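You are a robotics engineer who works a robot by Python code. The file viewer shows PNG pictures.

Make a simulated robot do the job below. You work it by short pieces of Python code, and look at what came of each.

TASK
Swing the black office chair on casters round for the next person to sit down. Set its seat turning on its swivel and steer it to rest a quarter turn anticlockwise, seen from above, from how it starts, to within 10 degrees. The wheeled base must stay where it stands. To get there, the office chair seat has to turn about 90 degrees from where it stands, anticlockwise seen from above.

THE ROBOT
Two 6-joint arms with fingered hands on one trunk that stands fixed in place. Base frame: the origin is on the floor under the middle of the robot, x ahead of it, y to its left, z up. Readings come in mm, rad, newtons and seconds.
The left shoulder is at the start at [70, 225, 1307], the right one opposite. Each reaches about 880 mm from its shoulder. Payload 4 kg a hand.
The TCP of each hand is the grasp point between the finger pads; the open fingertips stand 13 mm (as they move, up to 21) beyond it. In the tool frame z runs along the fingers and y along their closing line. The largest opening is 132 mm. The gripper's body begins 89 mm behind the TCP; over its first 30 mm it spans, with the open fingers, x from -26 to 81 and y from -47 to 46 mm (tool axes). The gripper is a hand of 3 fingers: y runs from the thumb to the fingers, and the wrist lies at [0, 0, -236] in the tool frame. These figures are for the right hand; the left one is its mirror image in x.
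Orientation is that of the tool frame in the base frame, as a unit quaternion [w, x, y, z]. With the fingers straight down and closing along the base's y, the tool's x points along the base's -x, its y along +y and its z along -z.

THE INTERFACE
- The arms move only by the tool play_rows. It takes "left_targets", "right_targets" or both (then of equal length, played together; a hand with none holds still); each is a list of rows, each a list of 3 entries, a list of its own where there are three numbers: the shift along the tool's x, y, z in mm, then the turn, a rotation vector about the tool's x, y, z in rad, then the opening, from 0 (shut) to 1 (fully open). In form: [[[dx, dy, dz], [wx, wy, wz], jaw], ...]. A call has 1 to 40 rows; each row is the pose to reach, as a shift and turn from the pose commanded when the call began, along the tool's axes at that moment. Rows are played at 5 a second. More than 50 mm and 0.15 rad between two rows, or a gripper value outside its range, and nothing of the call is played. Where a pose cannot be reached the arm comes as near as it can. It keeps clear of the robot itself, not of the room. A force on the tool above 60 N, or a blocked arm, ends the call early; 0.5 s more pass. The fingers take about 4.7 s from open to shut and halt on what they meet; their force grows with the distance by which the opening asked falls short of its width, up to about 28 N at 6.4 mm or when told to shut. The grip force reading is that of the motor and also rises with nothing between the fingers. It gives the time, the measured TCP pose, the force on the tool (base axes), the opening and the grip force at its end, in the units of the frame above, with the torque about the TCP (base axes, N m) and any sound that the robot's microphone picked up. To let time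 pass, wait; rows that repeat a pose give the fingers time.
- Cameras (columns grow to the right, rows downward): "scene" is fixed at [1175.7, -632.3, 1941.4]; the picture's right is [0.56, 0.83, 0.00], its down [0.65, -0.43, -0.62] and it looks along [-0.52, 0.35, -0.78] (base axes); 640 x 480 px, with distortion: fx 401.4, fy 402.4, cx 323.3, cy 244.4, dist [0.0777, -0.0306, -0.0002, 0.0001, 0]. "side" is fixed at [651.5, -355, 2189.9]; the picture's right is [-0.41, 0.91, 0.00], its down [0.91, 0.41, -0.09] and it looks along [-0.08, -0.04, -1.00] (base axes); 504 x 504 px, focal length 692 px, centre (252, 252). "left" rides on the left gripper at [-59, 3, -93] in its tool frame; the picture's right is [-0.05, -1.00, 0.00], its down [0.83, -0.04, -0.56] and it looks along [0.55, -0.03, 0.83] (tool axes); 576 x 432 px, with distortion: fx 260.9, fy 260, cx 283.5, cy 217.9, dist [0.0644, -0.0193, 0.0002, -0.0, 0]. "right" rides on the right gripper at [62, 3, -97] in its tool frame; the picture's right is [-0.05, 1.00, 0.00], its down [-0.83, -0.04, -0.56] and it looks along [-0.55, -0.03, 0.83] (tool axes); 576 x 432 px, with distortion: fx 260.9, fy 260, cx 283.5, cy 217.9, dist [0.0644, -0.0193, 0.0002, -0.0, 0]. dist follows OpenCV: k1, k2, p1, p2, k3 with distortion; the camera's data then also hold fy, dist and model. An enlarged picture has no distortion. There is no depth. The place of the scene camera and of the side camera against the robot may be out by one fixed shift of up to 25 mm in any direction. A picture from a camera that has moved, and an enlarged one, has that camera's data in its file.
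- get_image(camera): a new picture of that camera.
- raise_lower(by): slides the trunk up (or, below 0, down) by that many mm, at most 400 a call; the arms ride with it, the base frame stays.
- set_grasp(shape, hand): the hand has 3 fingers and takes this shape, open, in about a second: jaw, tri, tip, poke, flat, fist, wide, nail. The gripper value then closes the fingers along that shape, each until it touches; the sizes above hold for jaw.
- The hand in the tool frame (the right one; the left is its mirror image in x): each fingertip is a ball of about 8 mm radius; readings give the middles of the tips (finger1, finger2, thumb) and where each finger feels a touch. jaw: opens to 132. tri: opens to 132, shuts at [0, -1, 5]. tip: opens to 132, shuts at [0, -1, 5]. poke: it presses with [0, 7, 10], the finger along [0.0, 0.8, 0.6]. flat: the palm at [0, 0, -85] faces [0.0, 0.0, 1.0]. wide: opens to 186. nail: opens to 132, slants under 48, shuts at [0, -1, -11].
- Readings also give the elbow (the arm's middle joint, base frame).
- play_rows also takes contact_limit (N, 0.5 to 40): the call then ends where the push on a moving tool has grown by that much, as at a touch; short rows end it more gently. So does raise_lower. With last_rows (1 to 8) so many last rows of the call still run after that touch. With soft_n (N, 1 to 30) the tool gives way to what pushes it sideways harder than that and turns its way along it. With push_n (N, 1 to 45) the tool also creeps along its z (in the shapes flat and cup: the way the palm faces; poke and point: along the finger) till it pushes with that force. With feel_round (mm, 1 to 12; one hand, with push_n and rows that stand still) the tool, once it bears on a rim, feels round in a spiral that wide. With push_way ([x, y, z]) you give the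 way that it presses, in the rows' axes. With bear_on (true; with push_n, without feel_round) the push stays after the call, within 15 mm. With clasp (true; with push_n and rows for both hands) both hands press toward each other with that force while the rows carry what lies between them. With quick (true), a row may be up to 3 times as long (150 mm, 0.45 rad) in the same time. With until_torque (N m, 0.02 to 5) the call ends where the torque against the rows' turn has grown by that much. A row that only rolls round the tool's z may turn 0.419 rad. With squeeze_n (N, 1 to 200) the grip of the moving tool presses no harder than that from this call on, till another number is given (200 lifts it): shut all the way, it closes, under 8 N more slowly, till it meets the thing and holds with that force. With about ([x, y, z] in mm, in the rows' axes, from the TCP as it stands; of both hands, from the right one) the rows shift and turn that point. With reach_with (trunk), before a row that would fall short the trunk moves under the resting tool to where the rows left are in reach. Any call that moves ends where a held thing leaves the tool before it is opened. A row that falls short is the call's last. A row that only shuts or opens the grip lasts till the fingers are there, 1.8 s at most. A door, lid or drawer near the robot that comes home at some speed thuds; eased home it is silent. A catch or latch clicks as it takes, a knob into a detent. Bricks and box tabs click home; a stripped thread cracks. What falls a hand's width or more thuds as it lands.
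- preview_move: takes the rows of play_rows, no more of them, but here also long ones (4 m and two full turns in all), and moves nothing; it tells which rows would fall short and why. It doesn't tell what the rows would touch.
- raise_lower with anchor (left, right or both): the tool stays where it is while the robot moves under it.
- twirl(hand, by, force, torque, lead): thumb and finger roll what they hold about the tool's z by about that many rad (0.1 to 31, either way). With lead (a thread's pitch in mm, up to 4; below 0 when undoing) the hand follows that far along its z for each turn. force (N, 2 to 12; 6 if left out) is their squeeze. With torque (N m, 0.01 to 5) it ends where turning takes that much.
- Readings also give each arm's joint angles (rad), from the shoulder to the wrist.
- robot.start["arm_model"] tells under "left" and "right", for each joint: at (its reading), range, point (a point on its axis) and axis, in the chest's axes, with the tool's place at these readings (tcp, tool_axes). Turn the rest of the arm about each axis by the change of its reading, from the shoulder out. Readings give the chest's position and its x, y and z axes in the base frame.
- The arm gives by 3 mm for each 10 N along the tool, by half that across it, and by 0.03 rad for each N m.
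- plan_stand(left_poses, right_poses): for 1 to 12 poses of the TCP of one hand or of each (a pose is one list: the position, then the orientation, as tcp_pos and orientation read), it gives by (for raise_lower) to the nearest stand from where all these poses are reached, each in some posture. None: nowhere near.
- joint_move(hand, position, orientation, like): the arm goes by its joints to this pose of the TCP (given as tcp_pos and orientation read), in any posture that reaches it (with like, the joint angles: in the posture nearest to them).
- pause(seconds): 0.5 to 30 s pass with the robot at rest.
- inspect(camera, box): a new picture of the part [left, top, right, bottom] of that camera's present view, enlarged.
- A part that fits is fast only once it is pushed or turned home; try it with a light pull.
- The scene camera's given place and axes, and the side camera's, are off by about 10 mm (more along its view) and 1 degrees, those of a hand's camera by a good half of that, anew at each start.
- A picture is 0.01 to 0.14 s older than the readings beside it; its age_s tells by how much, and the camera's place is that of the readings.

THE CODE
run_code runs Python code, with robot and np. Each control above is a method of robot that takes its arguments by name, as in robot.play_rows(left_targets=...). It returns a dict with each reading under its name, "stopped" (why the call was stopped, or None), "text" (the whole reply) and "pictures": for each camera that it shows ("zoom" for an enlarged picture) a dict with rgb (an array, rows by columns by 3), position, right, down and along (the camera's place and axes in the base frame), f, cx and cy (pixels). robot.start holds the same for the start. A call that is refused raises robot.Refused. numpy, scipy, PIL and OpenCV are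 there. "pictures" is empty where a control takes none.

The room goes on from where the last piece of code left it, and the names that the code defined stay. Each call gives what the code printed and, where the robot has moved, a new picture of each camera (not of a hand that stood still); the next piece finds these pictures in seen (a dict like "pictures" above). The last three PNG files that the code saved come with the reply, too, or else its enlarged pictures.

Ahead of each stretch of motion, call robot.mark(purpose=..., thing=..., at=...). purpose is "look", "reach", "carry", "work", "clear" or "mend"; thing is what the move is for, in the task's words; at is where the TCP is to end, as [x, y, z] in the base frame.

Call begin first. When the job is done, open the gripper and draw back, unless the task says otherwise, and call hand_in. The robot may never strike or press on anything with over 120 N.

Request:
begin()

```text
The code runs in /workdir/runs/start0.
time: 0.0
left_tcp_pos: [547.2, 225.7, 1378.7]
left_orientation: [-0.001, 0.0, 1.0, 0.0]
left_force: [-0.4, -0.4, -0.5]
left_ft_torque: [-0.01, -0.04, -0.02]
left_opening: 131.9
left_gripper_force: 0.0
left_shape: jaw
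left_fingertips: [[-11.4, 74.1, 5.1], [12.0, 73.9, 4.5], [-1.0, -76.0, 4.6]]
left_joint angles: [2.824, 0.0, 0.0, 1.285, 0.0, -1.524, 1.571]
left_elbow: [197.3, 225.4, 1602.0]
right_tcp_pos: [452.5, -465.7, 1495.1]
right_orientation: [0.0, -0.004, 1.0, -0.002]
right_force: [0.1, -0.1, 0.5]
right_ft_torque: [0.01, 0.03, 0.0]
right_opening: 132.0
right_gripper_force: 0.0
right_shape: jaw
right_fingertips: [[11.6, 74.5, 5.3], [-11.7, 74.6, 5.1], [0.0, -74.8, 3.9]]
right_joint angles: [2.937, 0.45, 0.0, 0.876, -0.483, -1.972, -1.887]
right_elbow: [159.1, -367.2, 1585.6]
trunk travel left (down, up): [-840.0, 0.0]
chest position: [25.3, -0.6, 1305.4]
chest axes: [[0.9998, -0.0002, -0.0191], [0.0002, 1.0, 0.0], [0.0191, 0.0, 0.9998]]
at 0 s; pictures: scene, right, left, side
```

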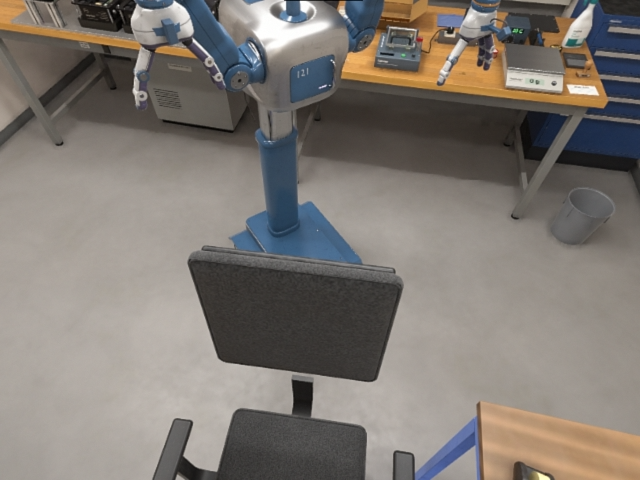

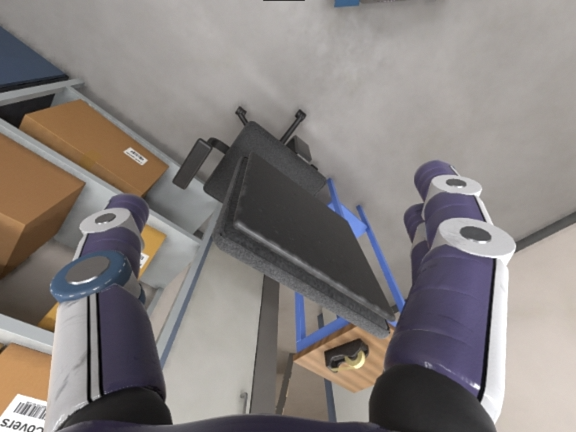

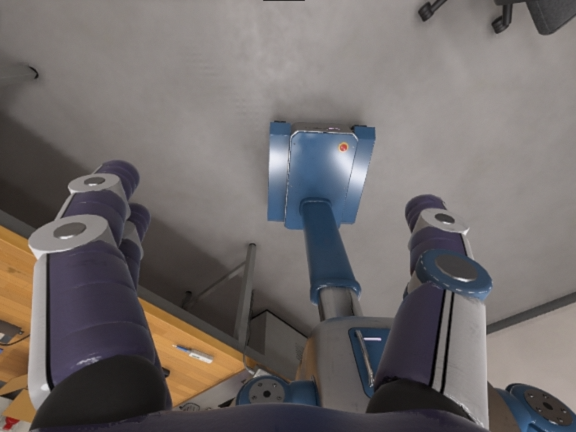

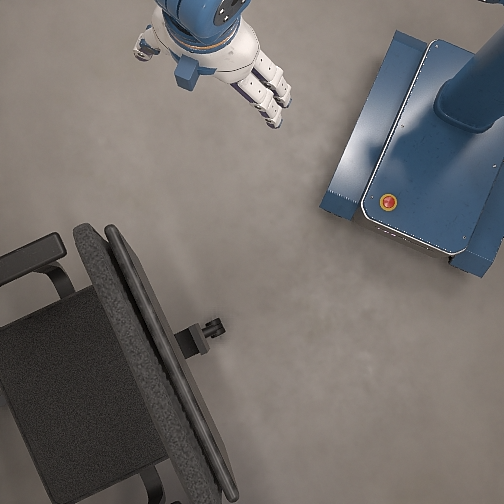

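```python
import numpy as np, cv2, json
from PIL import Image
S=robot.start
print(S.keys())
for k,p in S['pictures'].items():
    print(k,{a:(b if a!='rgb' else b.shape) for a,b in p.items()})
print(S['arm_model'])
for k in ['scene','side','right']:
    im=Image.fromarray(S['pictures'][k]['rgb']); im=im.resize((im.width*2,im.height*2),Image.LANCZOS); im.save(f'start_{k}.png')
```

```text
dict_keys(['stopped', 'text', 'time', 'left_tcp_pos', 'left_orientation', 'left_force', 'left_ft_torque', 'left_opening', 'left_gripper_force', 'left_shape', 'left_fingertips', 'left_joint angles', 'left_elbow', 'right_tcp_pos', 'right_orientation', 'right_force', 'right_ft_torque', 'right_opening', 'right_gripper_force', 'right_shape', 'right_fingertips', 'right_joint angles', 'right_elbow', 'trunk travel left (down, up)', 'chest position', 'chest axes', 'pictures', 'arm_model'])
scene {'position': array([1175.7, -632.3, 1941.4]), 'right': array([0.556 , 0.8312, 0.    ]), 'down': array([ 0.6492, -0.4343, -0.6244]), 'along': array([-0.519 ,  0.3472, -0.7811]), 'f': 401.4, 'cx': 323.3, 'cy': 244.4, 'fy': 402.4, 'dist': array([ 0.0777, -0.0306, -0.0002,  0.0001,  0.    ]), 'model': 'radial', 'age_s': 0.092, 'rgb': (480, 640, 3)}
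right {'position': array([ 390.8, -462.1, 1591.8]), 'right': array([ 0.0448,  0.999 , -0.003 ]), 'down': array([ 0.8314, -0.0356,  0.5546]), 'along': array([ 0.5539, -0.0274, -0.8321]), 'f': 260.9, 'cx': 283.5, 'cy': 217.9, 'fy': 260.0, 'dist': array([ 0.0644, -0.0193,  0.0002, -0.    ,  0.    ]), 'model': 'radial', 'age_s': 0.067, 'rgb': (432, 576, 3)}
left {'position': array([ 606.3,  227.1, 1471.3]), 'right': array([ 5.140e-02, -9.987e-01,  7.000e-04]), 'down': array([-0.8294, -0.0423,  0.5572]), 'along': array([-0.5563, -0.0292, -0.8305]), 'f': 260.9, 'cx': 283.5, 'cy': 217.9, 'fy': 260.0, 'dist': array([ 0.0644, -0.0193,  0.0002, -0.    ,  0.    ]), 'model': 'radial', 'age_s': 0.062, 'rgb': (432, 576, 3)}
side {'position': array([ 651.5, -355. , 2189.9]), 'right': array([-0.4104,  0.9119,  0.    ]), 'down': array([ 0.9084,  0.4089, -0.0869]), 'along': array([-0.0792, -0.0357, -0.9962]), 'f': 692.4, 'cx': 252.0, 'cy': 252.0, 'age_s': 0.091, 'rgb': (504, 504, 3)}
{'left': {'at': [2.82482, 0.0, 0.0, 1.28369, 0.0, -1.5235, 1.5708], 'range': [[-1.15192, 2.96706], [-0.40143, 2.56563], [0.0, 0.0], [0.03491, 2.51327], [-2.86234, 2.86234], [-2.00713, 2.00713], [-3.00197, 3.00197]], 'point': [[45.1, 155.0, 1.3], [45.1, 225.0, 1.3], [73.5, 225.0, 93.8], [168.4, 225.0, 300.9], [270.3, 225.0, 329.8], [486.1, 225.0, 327.5], [488.1, 225.0, 272.5]], 'axis': [[0.0, -1.0, 0.0], [-0.956, 0.0, 0.2934], [0.0, 0.0, 0.0], [0.0, 1.0, 0.0], [-0.9999, 0.0, 0.0107], [0.0, -1.0, 0.0], [-0.0366, 0.0, 0.9993]], 'slides': [False, False, False, False, False, False, False], 'tcp': [494.8, 225.0, 91.3], 'tool_axes': [[-0.9993, 0.0, -0.0366], [0.0, 1.0, 0.0], [0.0366, 0.0, -0.9993]]}, 'right': {'at': [2.93774, 0.45099, 0.0, 0.87546, -0.48415, -1.97257, -1.88722], 'range': [[-1.15192, 2.96706], [-0.40143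, 2.56563], [0.0, 0.0], [0.03491, 2.51327], [-2.86234, 2.86234], [-2.00713, 2.00713], [-3.00197, 3.00197]], 'point': [[45.1, -155.0, 1.3], [45.1, -225.0, 1.3], [61.1, -267.1, 86.9], [127.9, -365.6, 281.2], [200.3, -404.0, 348.3], [386.1, -464.2, 440.2], [388.2, -464.4, 385.3]], 'axis': [[0.0, -1.0, 0.0], [0.983, 0.0, -0.1838], [0.0, 0.0, 0.0], [0.0801, 0.9, 0.4284], [0.8607, -0.2792, 0.4257], [-0.3049, -0.9523, -0.0082], [0.0386, -0.0037, -0.9992]], 'slides': [False, False, False, False, False, False, False], 'tcp': [395.2, -465.1, 204.1], 'tool_axes': [[-0.9992, -0.0065, -0.0386], [-0.0064, 1.0, -0.004], [0.0386, -0.0037, -0.9992]]}}
at 0 s; pictures: start_scene.png, start_side.png, start_right.png
```

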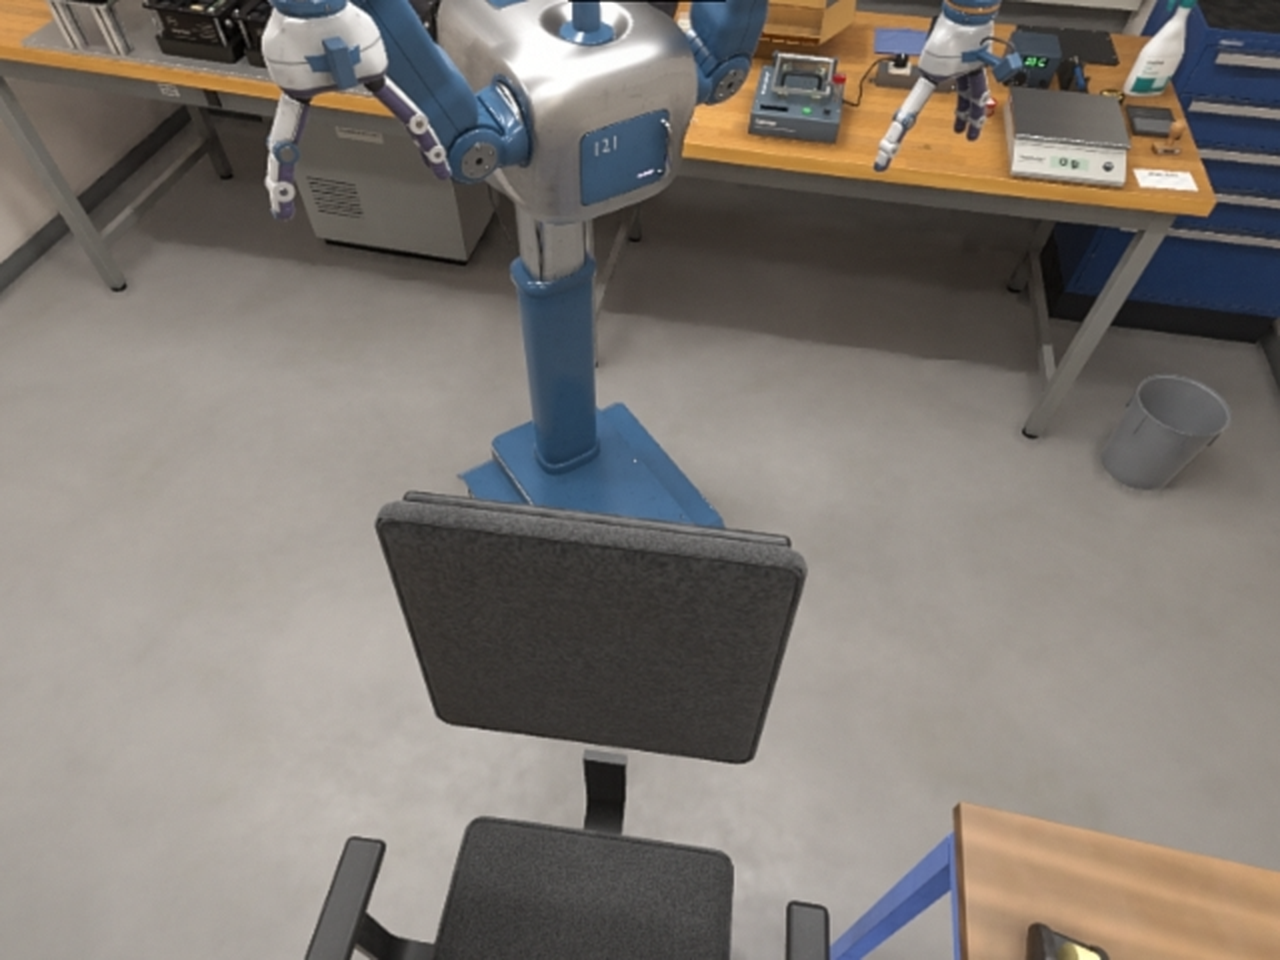

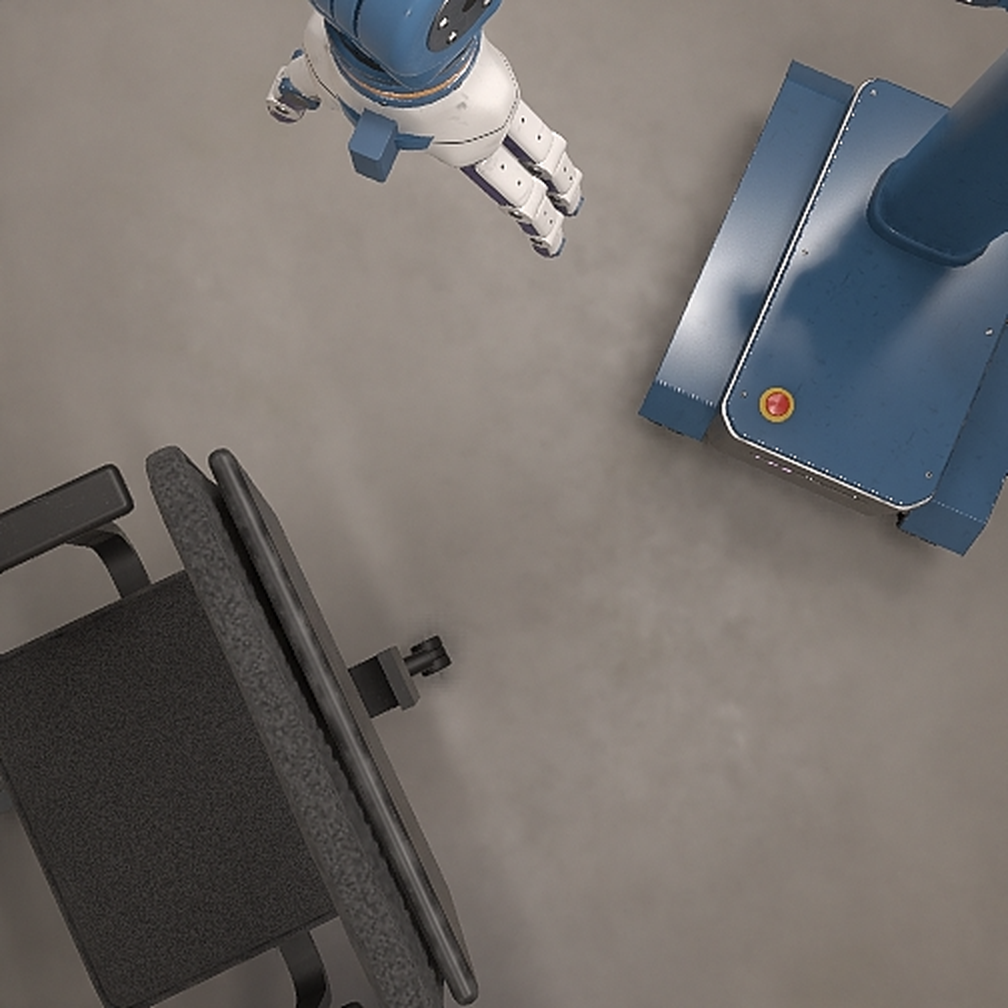

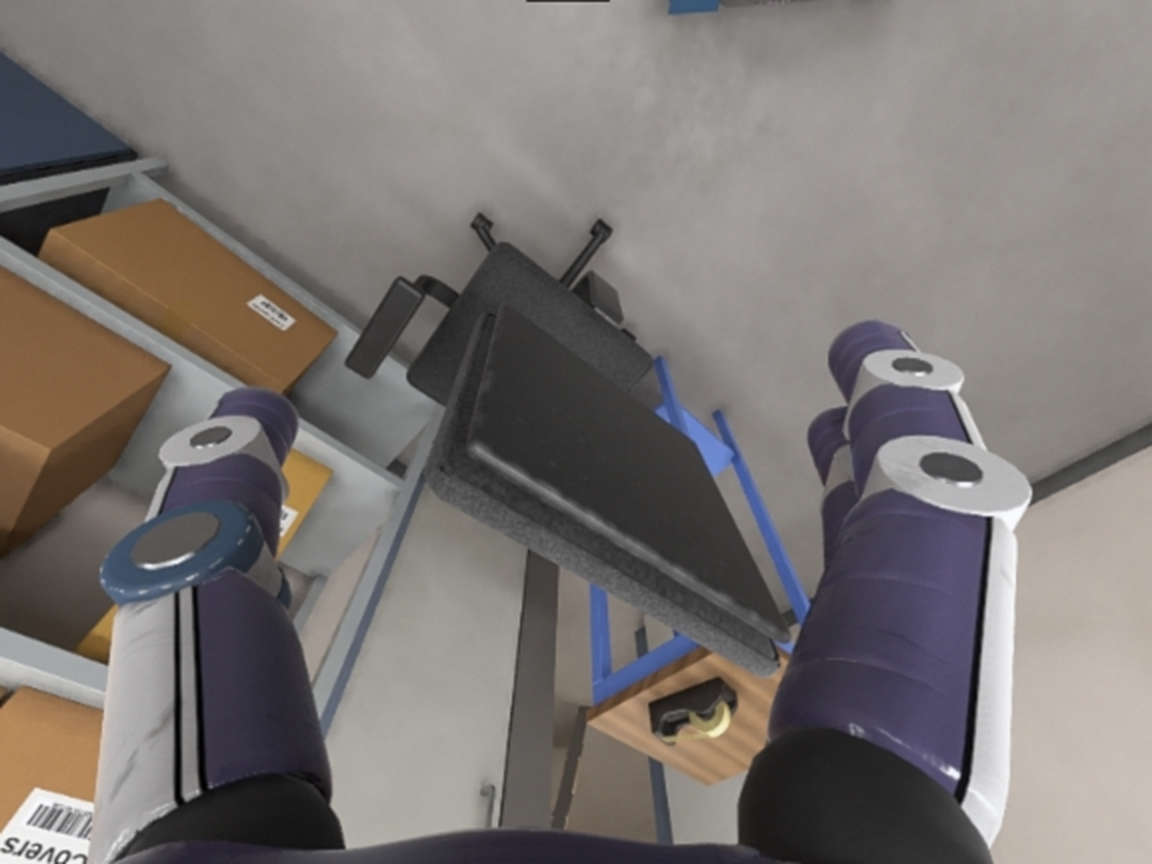

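```python
Z={}
def zoom(cam,box,name):
    r=robot.inspect(camera=cam,box=box); p=r['pictures']['zoom']; Z[name]=p
    Image.fromarray(p['rgb']).save(name+'.png'); print(name,{a:(b if a!='rgb' else b.shape) for a,b in p.items()}); return p
zoom('right',[160,90,360,240],'r1')
zoom('left',[400,0,576,132],'l1')
zoom('right',[190,160,430,400],'r2')
```

```text
r1 {'position': array([ 390.8, -462.1, 1591.8]), 'right': array([ 0.0448,  0.999 , -0.003 ]), 'down': array([ 0.8314, -0.0356,  0.5546]), 'along': array([ 0.5539, -0.0274, -0.8321]), 'f': 759.3, 'cx': 354.5, 'cy': 369.3, 'age_s': 0.067, 'rgb': (435, 576, 3)}
l1 {'position': array([ 606.3,  227.1, 1471.3]), 'right': array([ 5.140e-02, -9.987e-01,  7.000e-04]), 'down': array([-0.8294, -0.0423,  0.5572]), 'along': array([-0.5563, -0.0292, -0.8305]), 'f': 885.9, 'cx': -374.7, 'cy': 714.0, 'age_s': 0.062, 'rgb': (435, 576, 3)}
r2 {'position': array([ 390.8, -462.1, 1591.8]), 'right': array([ 0.0448,  0.999 , -0.003 ]), 'down': array([ 0.8314, -0.0356,  0.5546]), 'along': array([ 0.5539, -0.0274, -0.8321]), 'f': 481.4, 'cx': 240.8, 'cy': 106.6, 'age_s': 0.067, 'rgb': (435, 576, 3)}
at 0 s; pictures: r1.png, l1.png, r2.png
```

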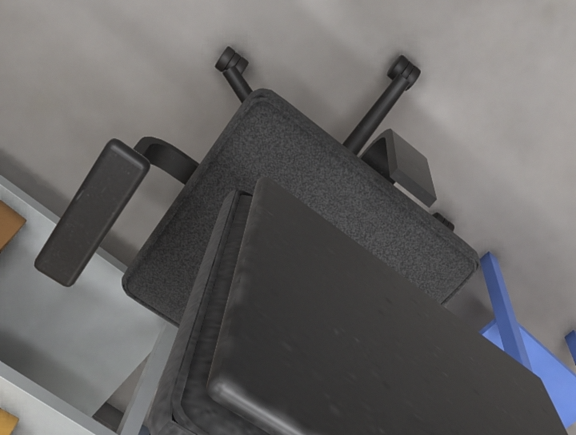

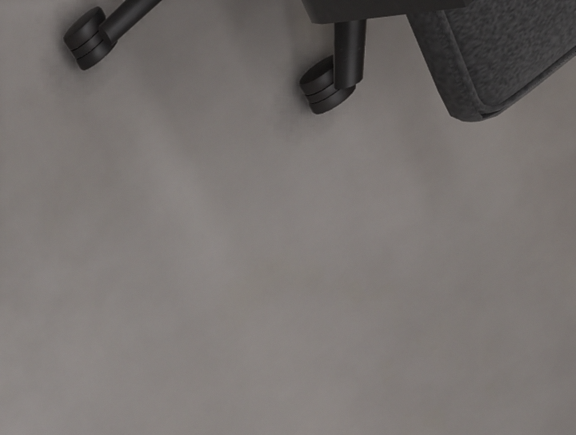

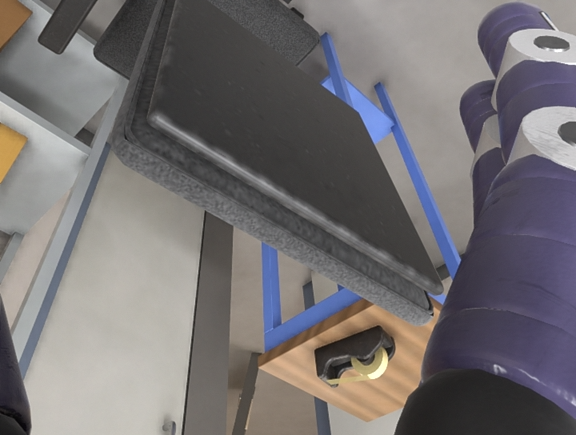

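```python
zoom('side',[0,200,180,380],'s1')
zoom('side',[90,324,270,504],'s2')
zoom('scene',[140,230,440,480],'c1')
```

```text
s1 {'position': array([ 651.5, -355. , 2189.9]), 'right': array([-0.4104,  0.9119,  0.    ]), 'down': array([ 0.9084,  0.4089, -0.0869]), 'along': array([-0.0792, -0.0357, -0.9962]), 'f': 1938.6, 'cx': 705.6, 'cy': 145.6, 'age_s': 0.091, 'rgb': (504, 504, 3)}
s2 {'position': array([ 651.5, -355. , 2189.9]), 'right': array([-0.4104,  0.9119,  0.    ]), 'down': array([ 0.9084,  0.4089, -0.0869]), 'along': array([-0.0792, -0.0357, -0.9962]), 'f': 1938.6, 'cx': 453.6, 'cy': -201.6, 'age_s': 0.091, 'rgb': (504, 504, 3)}
c1 {'position': array([1175.7, -632.3, 1941.4]), 'right': array([0.556 , 0.8312, 0.    ]), 'down': array([ 0.6492, -0.4343, -0.6244]), 'along': array([-0.519 ,  0.3472, -0.7811]), 'f': 788.9, 'cx': 383.5, 'cy': 28.1, 'age_s': 0.092, 'rgb': (480, 640, 3)}
at 0 s; pictures: s1.png, s2.png, c1.png
```

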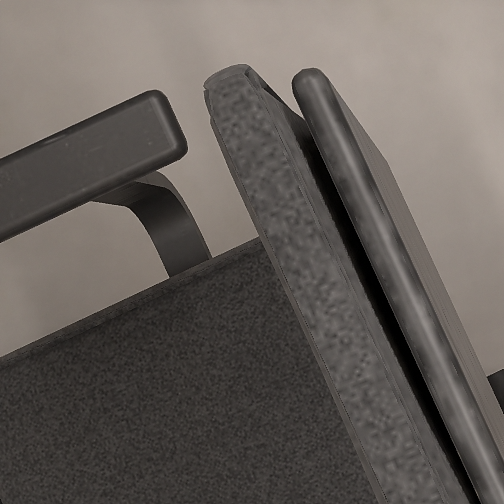

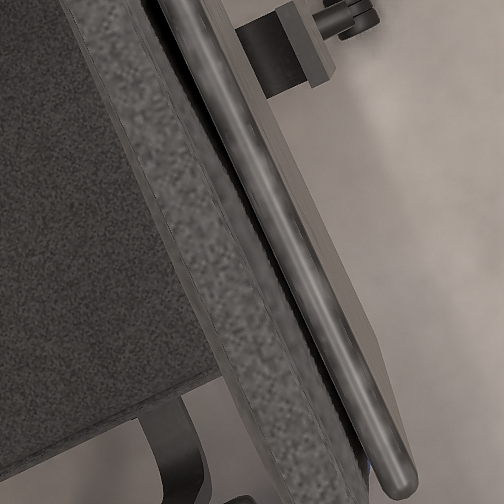

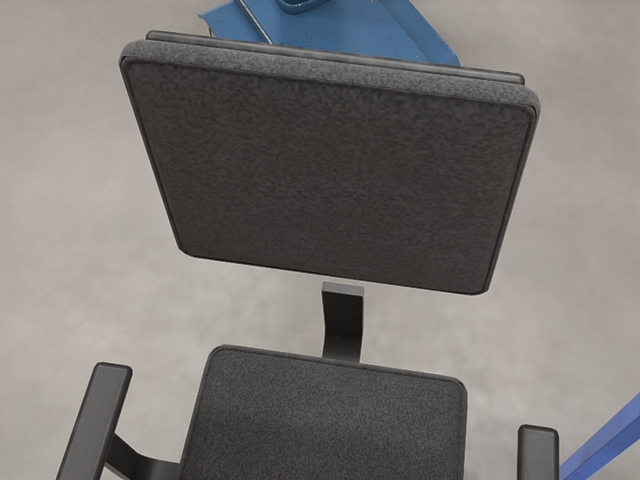

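```python
P0=S['pictures']
def ray(p,uv):
    f=p['f']; fy=p.get('fy',f)
    K=np.array([[f,0,p['cx']],[0,fy,p['cy']],[0,0,1.]])
    d=p.get('dist',None)
    n=cv2.undistortPoints(np.array([[uv]],float),K,None if d is None else np.array(d))[0,0]
    v=n[0]*np.array(p['right'])+n[1]*np.array(p['down'])+np.array(p['along'])
    return np.array(p['position'],float),v/np.linalg.norm(v)
def tri(*obs):
    A=np.zeros((3,3));b=np.zeros(3);rs=[ray(p,uv) for p,uv in obs]
    for o,v in rs:
        M=np.eye(3)-np.outer(v,v);A+=M;b+=M@o
    x=np.linalg.solve(A,b)
    return x.round(1),[round(float(np.linalg.norm(np.cross(x-o,v))),1) for o,v in rs]
def onz(p,uv,z):
    o,v=ray(p,uv);return (o+v*(z-o[2])/v[2]).round(1)
def proj(p,X):
    X=np.atleast_2d(np.array(X,float))-p['position']
    c=np.stack([X@p['right'],X@p['down'],X@p['along']],1)
    f=p['f']; fy=p.get('fy',f)
    K=np.array([[f,0,p['cx']],[0,fy,p['cy']],[0,0,1.]])
    return cv2.projectPoints(c,np.zeros(3),np.zeros(3),K,np.array(p.get('dist',np.zeros(5)),float))[0][:,0]
print('shell A',tri((Z['s1'],(310,82)),(Z['c1'],(150,35)),(Z['r2'],(153,118))))
print('shell B',tri((Z['s2'],(400,485)),(Z['c1'],(521,78)),(Z['r2'],(438,289))))
print('cush A',tri((Z['s1'],(227,85)),(Z['c1'],(128,50)),(Z['r2'],(122,150))))
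print('seat rear A',tri((Z['r1'],(262,92)),(Z['c1'],(215,348))))
print('seat rear B',tri((Z['r1'],(478,260)),(Z['c1'],(463,383))))
print('arm A rear',tri((Z['s1'],(172,123)),(Z['c1'],(113,365)),(Z['r1'],(131,152))))
print('post top',tri((Z['s2'],(303,44)),(Z['c1'],(343,289)),(Z['r1'],(414,188))))
print('caster rear',tri((Z['s2'],(358,14)),(Z['r1'],(404,72)),(Z['l1'],(90,38))))
print('caster rear alt',tri((Z['s2'],(358,14)),(Z['r1'],(404,72)),(Z['l1'],(328,85))))
print('caster -y',tri((Z['r1'],(231,63)),(Z['l1'],(328,85))))
for n,uv in [('r1',(231,63)),('r1',(404,72)),('r1',(443,222)),('l1',(90,38)),('l1',(328,85)),('s2',(358,14))]:
    print(n,uv,onz(Z[n],uv,28))
print('table corner',tri((P0['scene'],(479,402)),(Z['r2'],(258,366))))
```

```text
shell A (array([ 616.7, -554.7, 1282.6]), [18.9, 7.4, 15.2])
shell B (array([ 869.6, -267.3, 1269.1]), [15.6, 13.9, 11.2])
cush A (array([ 635.6, -582.8, 1298. ]), [20.0, 7.4, 16.9])
seat rear A (array([ 650.7, -624.9,  480.6]), [16.9, 16.9])
seat rear B (array([ 937.6, -295.6,  458.6]), [7.6, 7.6])
arm A rear (array([ 672.5, -771.2,  699.4]), [23.8, 11.0, 27.8])
post top (array([ 745.4, -422.1,  660.3]), [18.3, 2.1, 19.1])
caster rear (array([ 740.8, -404.1,  -29.7]), [28.8, 22.9, 13.0])
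caster rear alt (array([ 677.7, -415.4,  456.6]), [46.2, 37.1, 15.4])
caster -y (array([ 701.3, -723.9,    3.4]), [7.6, 7.6])
r1 (231, 63) [ 703.8 -722.2   28. ]
r1 (404, 72) [ 735.4 -385.1   28. ]
r1 (443, 222) [1052.6 -302.5   28. ]
l1 (90, 38) [ 725.4 -371.7   28. ]
l1 (328, 85) [ 692.7 -704.8   28. ]
s2 (358, 14) [ 741.9 -430.6   28. ]
table corner (array([1118.2, -392.4, 1252.4]), [87.9, 87.9])
at 0 s; pictures: none, as the robot has not moved
```

```python
from scipy.spatial.transform import Rotation as Rot
def Rq(q): return Rot.from_quat([q[1],q[2],q[3],q[0]])
def tips(r,h): return np.array(r[h+'_tcp_pos'])+Rq(r[h+'_orientation']).apply(np.array(r[h+'_fingertips']))
def mark(p,pts,name,scale=2,rad=None):
    im=cv2.resize(p['rgb'],None,fx=scale,fy=scale,interpolation=cv2.INTER_CUBIC).copy()
    for X in pts:
        uv=proj(p,X)[0]
        d=(np.array(X)-p['position'])@p['along']
        c=tuple(int(round(v)) for v in (uv+0.5)*scale-0.5)
        cv2.circle(im,c,2,(255,0,0),-1)
        if rad: cv2.circle(im,c,int(rad*p['f']/d*scale),(255,0,0),1)
    Image.fromarray(im).save(name+'.png')
TR=tips(S,'right');TL=tips(S,'left');print(TR,TL)
zoom('side',[120,0,310,190],'s3'); mark(Z['s3'],TR,'s3',2,8)
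zoom('scene',[110,10,250,115],'c2'); mark(Z['c2'],TR,'c2',2,8)
zoom('scene',[410,10,530,100],'c3'); mark(Z['c3'],TL,'c3',2,8)
```

```text
[[ 440.30446791 -391.31697766 1489.50223396]
 [ 463.60291914 -391.0297854  1489.70145957]
 [ 453.09845043 -540.51260775 1491.49922522]] [[ 558.58977721  299.8        1373.57721022]
 [ 535.19102401  299.6        1374.22400898]
 [ 548.19079801  149.7        1374.0980092 ]]
s3 {'position': array([ 651.5, -355. , 2189.9]), 'right': array([-0.4104,  0.9119,  0.    ]), 'down': array([ 0.9084,  0.4089, -0.0869]), 'along': array([-0.0792, -0.0357, -0.9962]), 'f': 1836.6, 'cx': 350.1, 'cy': 668.5, 'age_s': 0.091, 'rgb': (504, 504, 3)}
c2 {'position': array([1175.7, -632.3, 1941.4]), 'right': array([0.556 , 0.8312, 0.    ]), 'down': array([ 0.6492, -0.4343, -0.6244]), 'along': array([-0.519 ,  0.3472, -0.7811]), 'f': 1880.8, 'cx': 975.5, 'cy': 1069.8, 'age_s': 0.092, 'rgb': (480, 640, 3)}
c3 {'position': array([1175.7, -632.3, 1941.4]), 'right': array([0.556 , 0.8312, 0.    ]), 'down': array([ 0.6492, -0.4343, -0.6244]), 'along': array([-0.519 ,  0.3472, -0.7811]), 'f': 2194.2, 'cx': -462.3, 'cy': 1247.3, 'age_s': 0.092, 'rgb': (480, 640, 3)}
at 0 s; pictures: s3.png, c2.png, c3.png
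```

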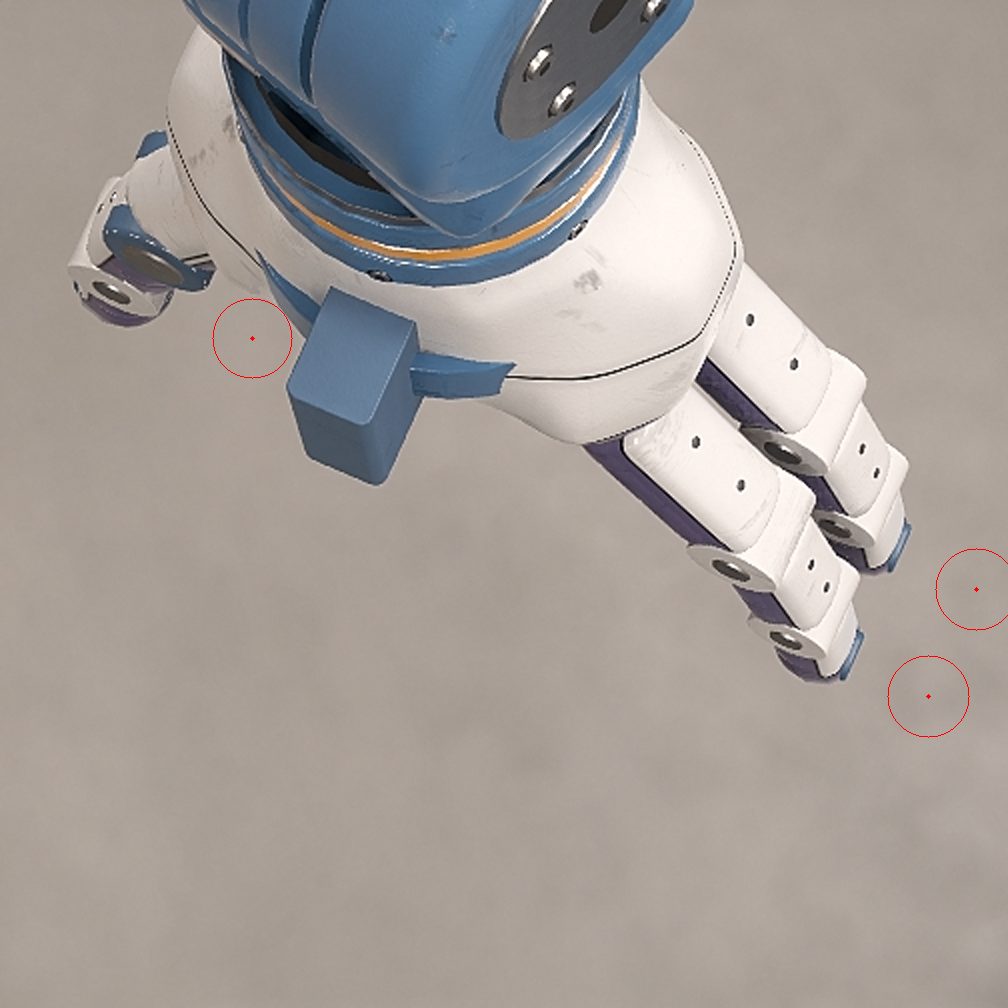

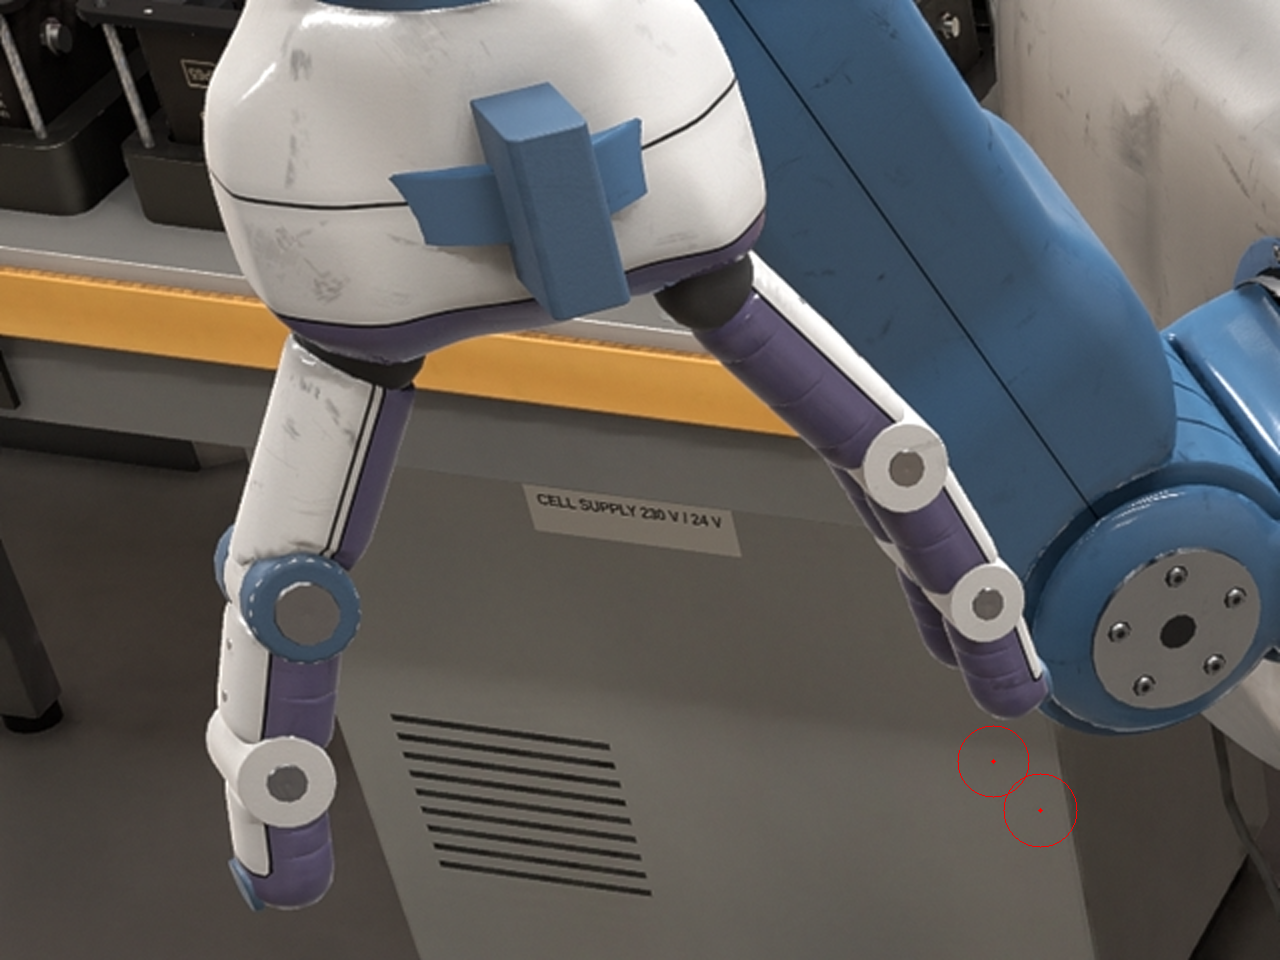

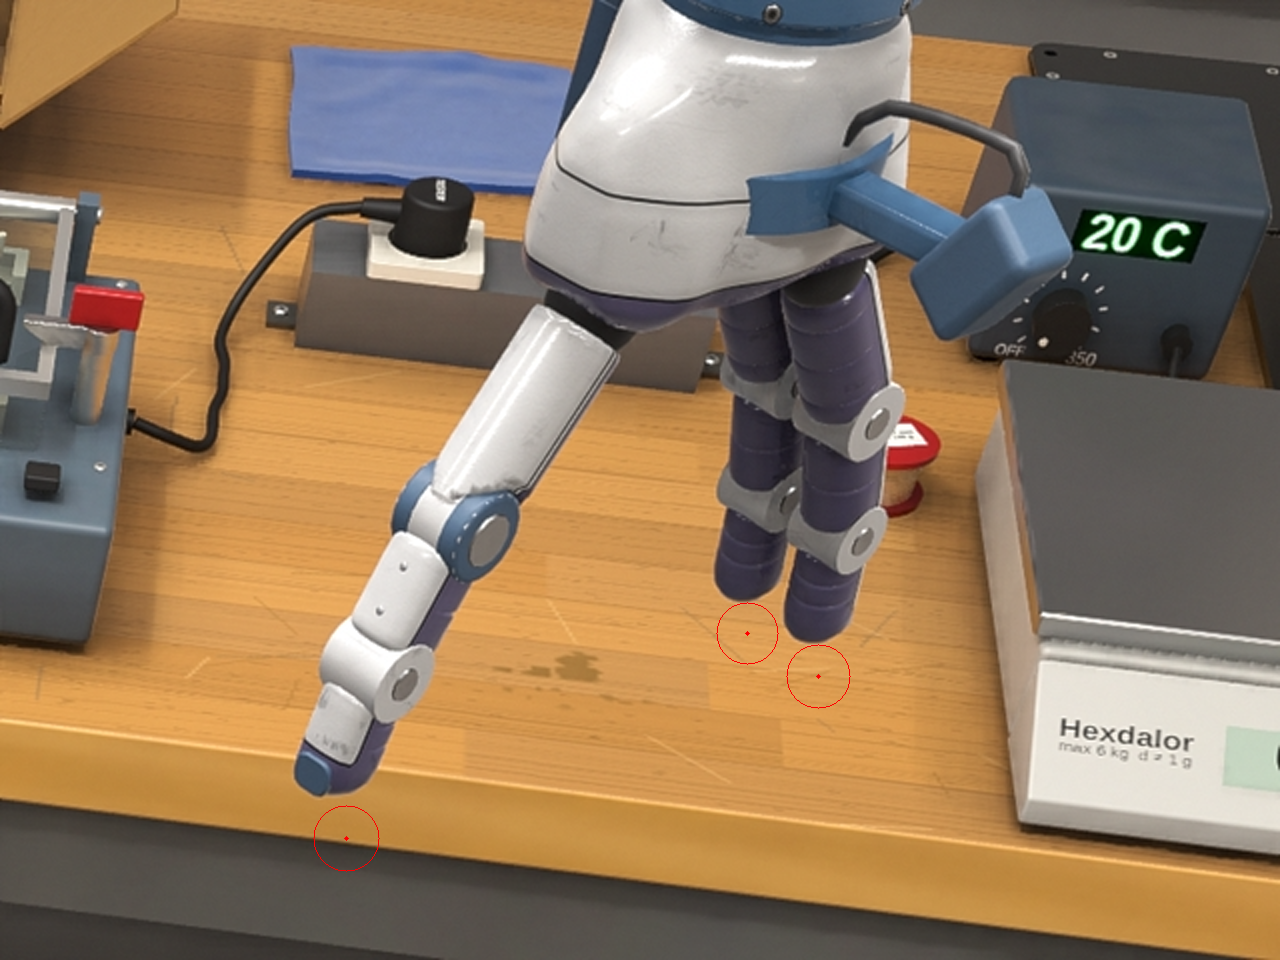

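```python
zoom('side',[310,20,504,280],'s4'); mark(Z['s4'],[],'s4',2)
zoom('left',[250,110,400,235],'l2'); mark(Z['l2'],[],'l2',2)
zoom('scene',[220,180,370,280],'c4'); mark(Z['c4'],[],'c4',2)
```

```text
s4 {'position': array([ 651.5, -355. , 2189.9]), 'right': array([-0.4104,  0.9119,  0.    ]), 'down': array([ 0.9084,  0.4089, -0.0869]), 'along': array([-0.0792, -0.0357, -0.9962]), 'f': 1342.1, 'cx': 15.5, 'cy': 449.7, 'age_s': 0.091, 'rgb': (504, 504, 3)}
l2 {'position': array([ 606.3,  227.1, 1471.3]), 'right': array([ 5.140e-02, -9.987e-01,  7.000e-04]), 'down': array([-0.8294, -0.0423,  0.5572]), 'along': array([-0.5563, -0.0292, -0.8305]), 'f': 914.2, 'cx': 144.9, 'cy': 375.2, 'age_s': 0.062, 'rgb': (435, 576, 3)}
c4 {'position': array([1175.7, -632.3, 1941.4]), 'right': array([0.556 , 0.8312, 0.    ]), 'down': array([ 0.6492, -0.4343, -0.6244]), 'along': array([-0.519 ,  0.3472, -0.7811]), 'f': 1719.0, 'cx': 440.1, 'cy': 301.2, 'age_s': 0.092, 'rgb': (480, 640, 3)}
at 0 s; pictures: s4.png, l2.png, c4.png
```

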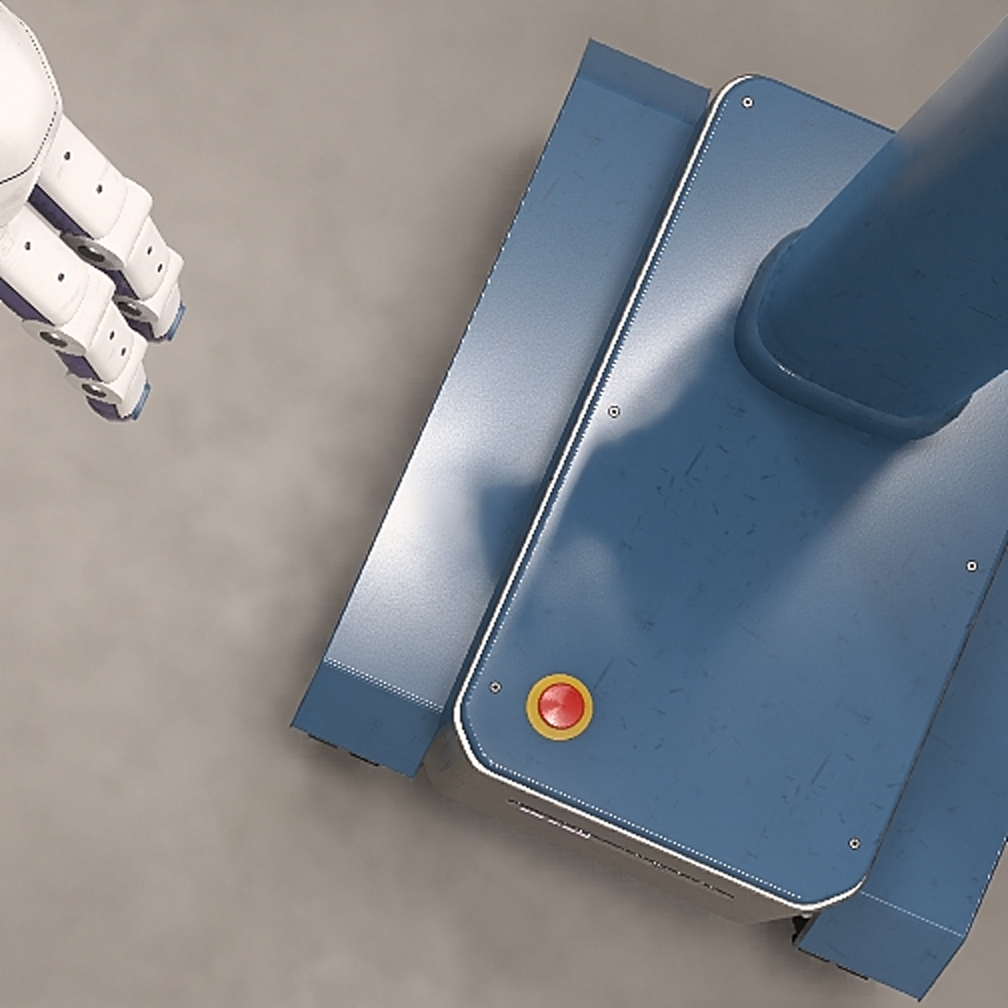

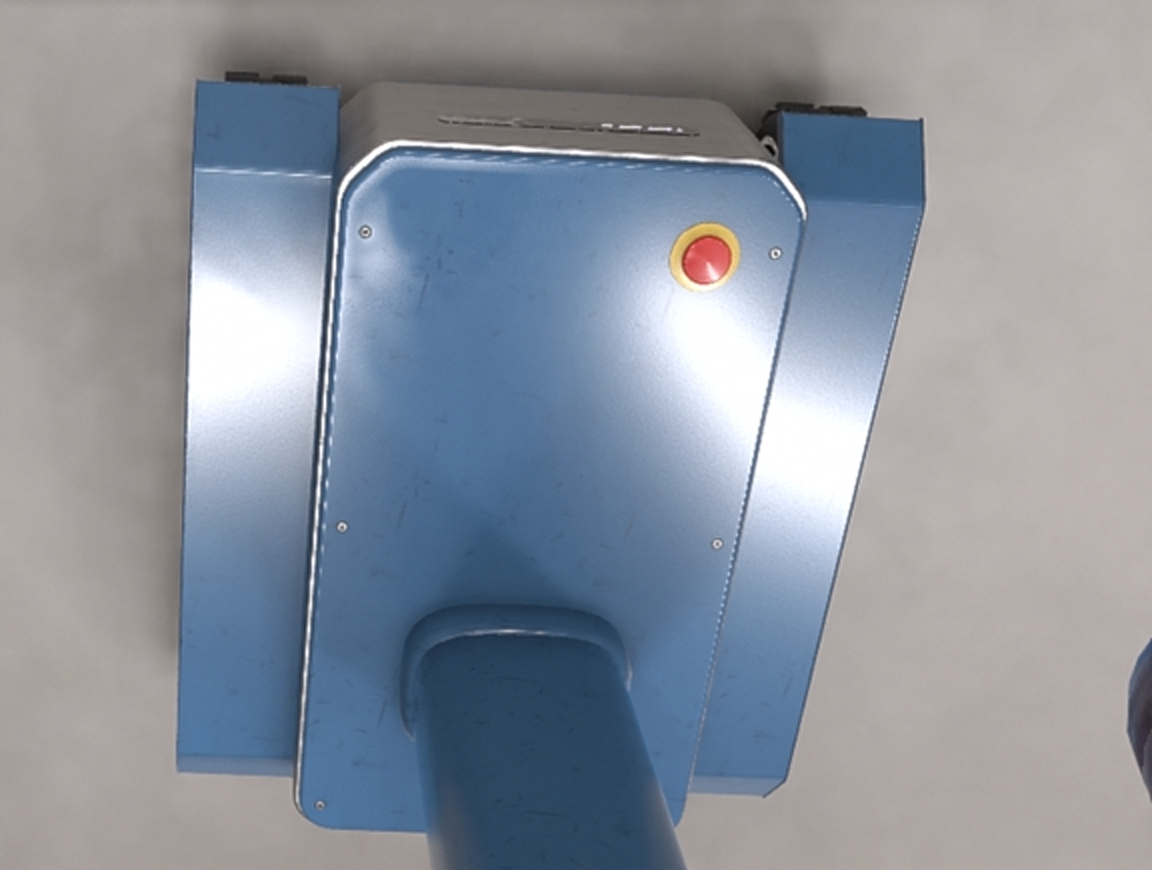

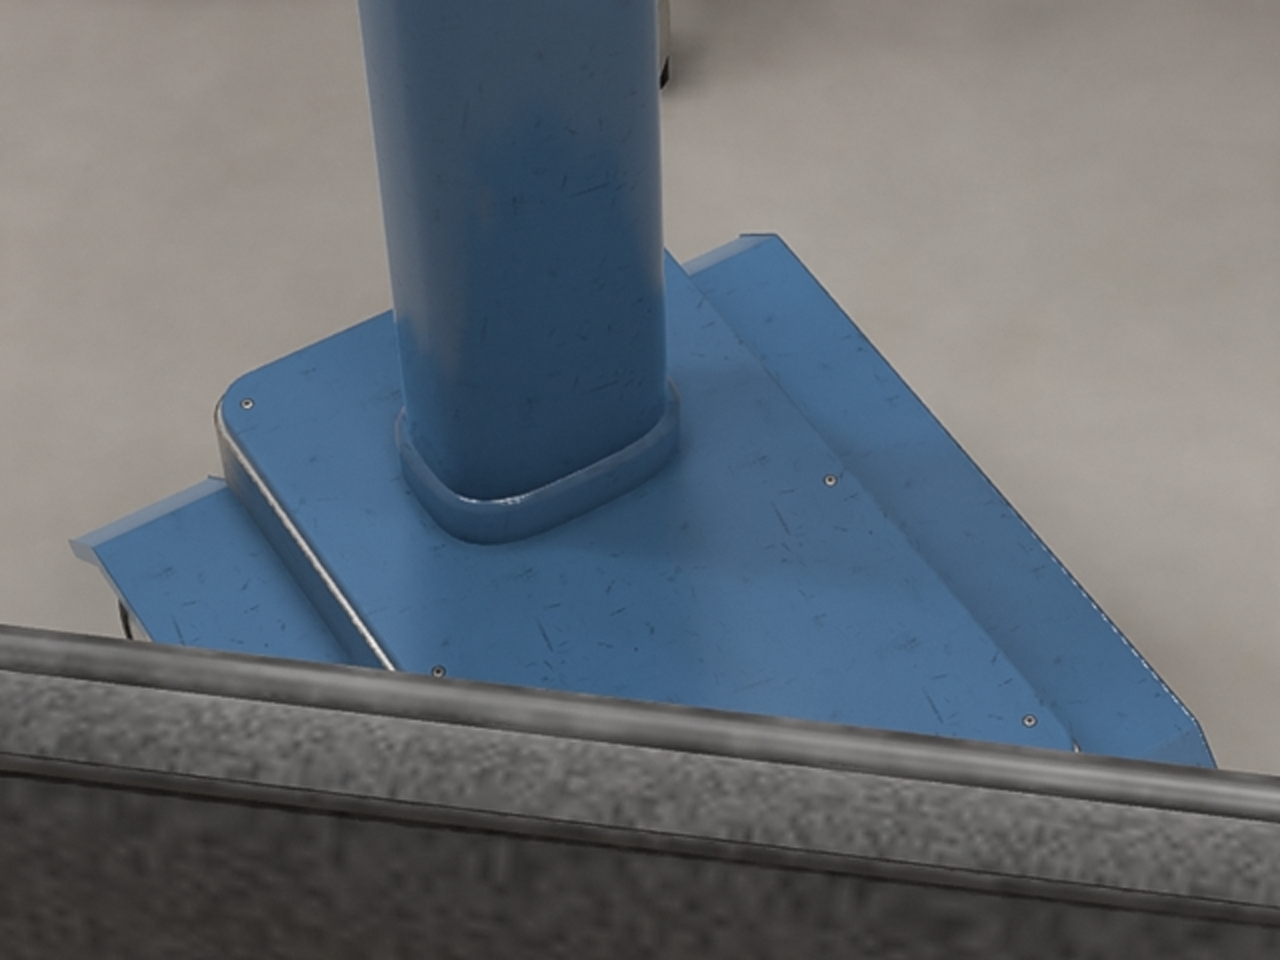

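```python
zoom('scene',[340,245,420,305],'c5'); mark(Z['c5'],[],'c5',1)
zoom('right',[340,285,420,345],'r3'); mark(Z['r3'],[],'r3',1)
mark(P0['right'],TR,'r0',2,8)
```

```text
c5 {'position': array([1175.7, -632.3, 1941.4]), 'right': array([0.556 , 0.8312, 0.    ]), 'down': array([ 0.6492, -0.4343, -0.6244]), 'along': array([-0.519 ,  0.3472, -0.7811]), 'f': 3225.8, 'cx': -133.9, 'cy': -5.2, 'age_s': 0.092, 'rgb': (480, 640, 3)}
r3 {'position': array([ 390.8, -462.1, 1591.8]), 'right': array([ 0.0448,  0.999 , -0.003 ]), 'down': array([ 0.8314, -0.0356,  0.5546]), 'along': array([ 0.5539, -0.0274, -0.8321]), 'f': 1911.0, 'cx': -406.2, 'cy': -483.7, 'age_s': 0.067, 'rgb': (435, 576, 3)}
at 0 s; pictures: c5.png, r3.png, r0.png
```

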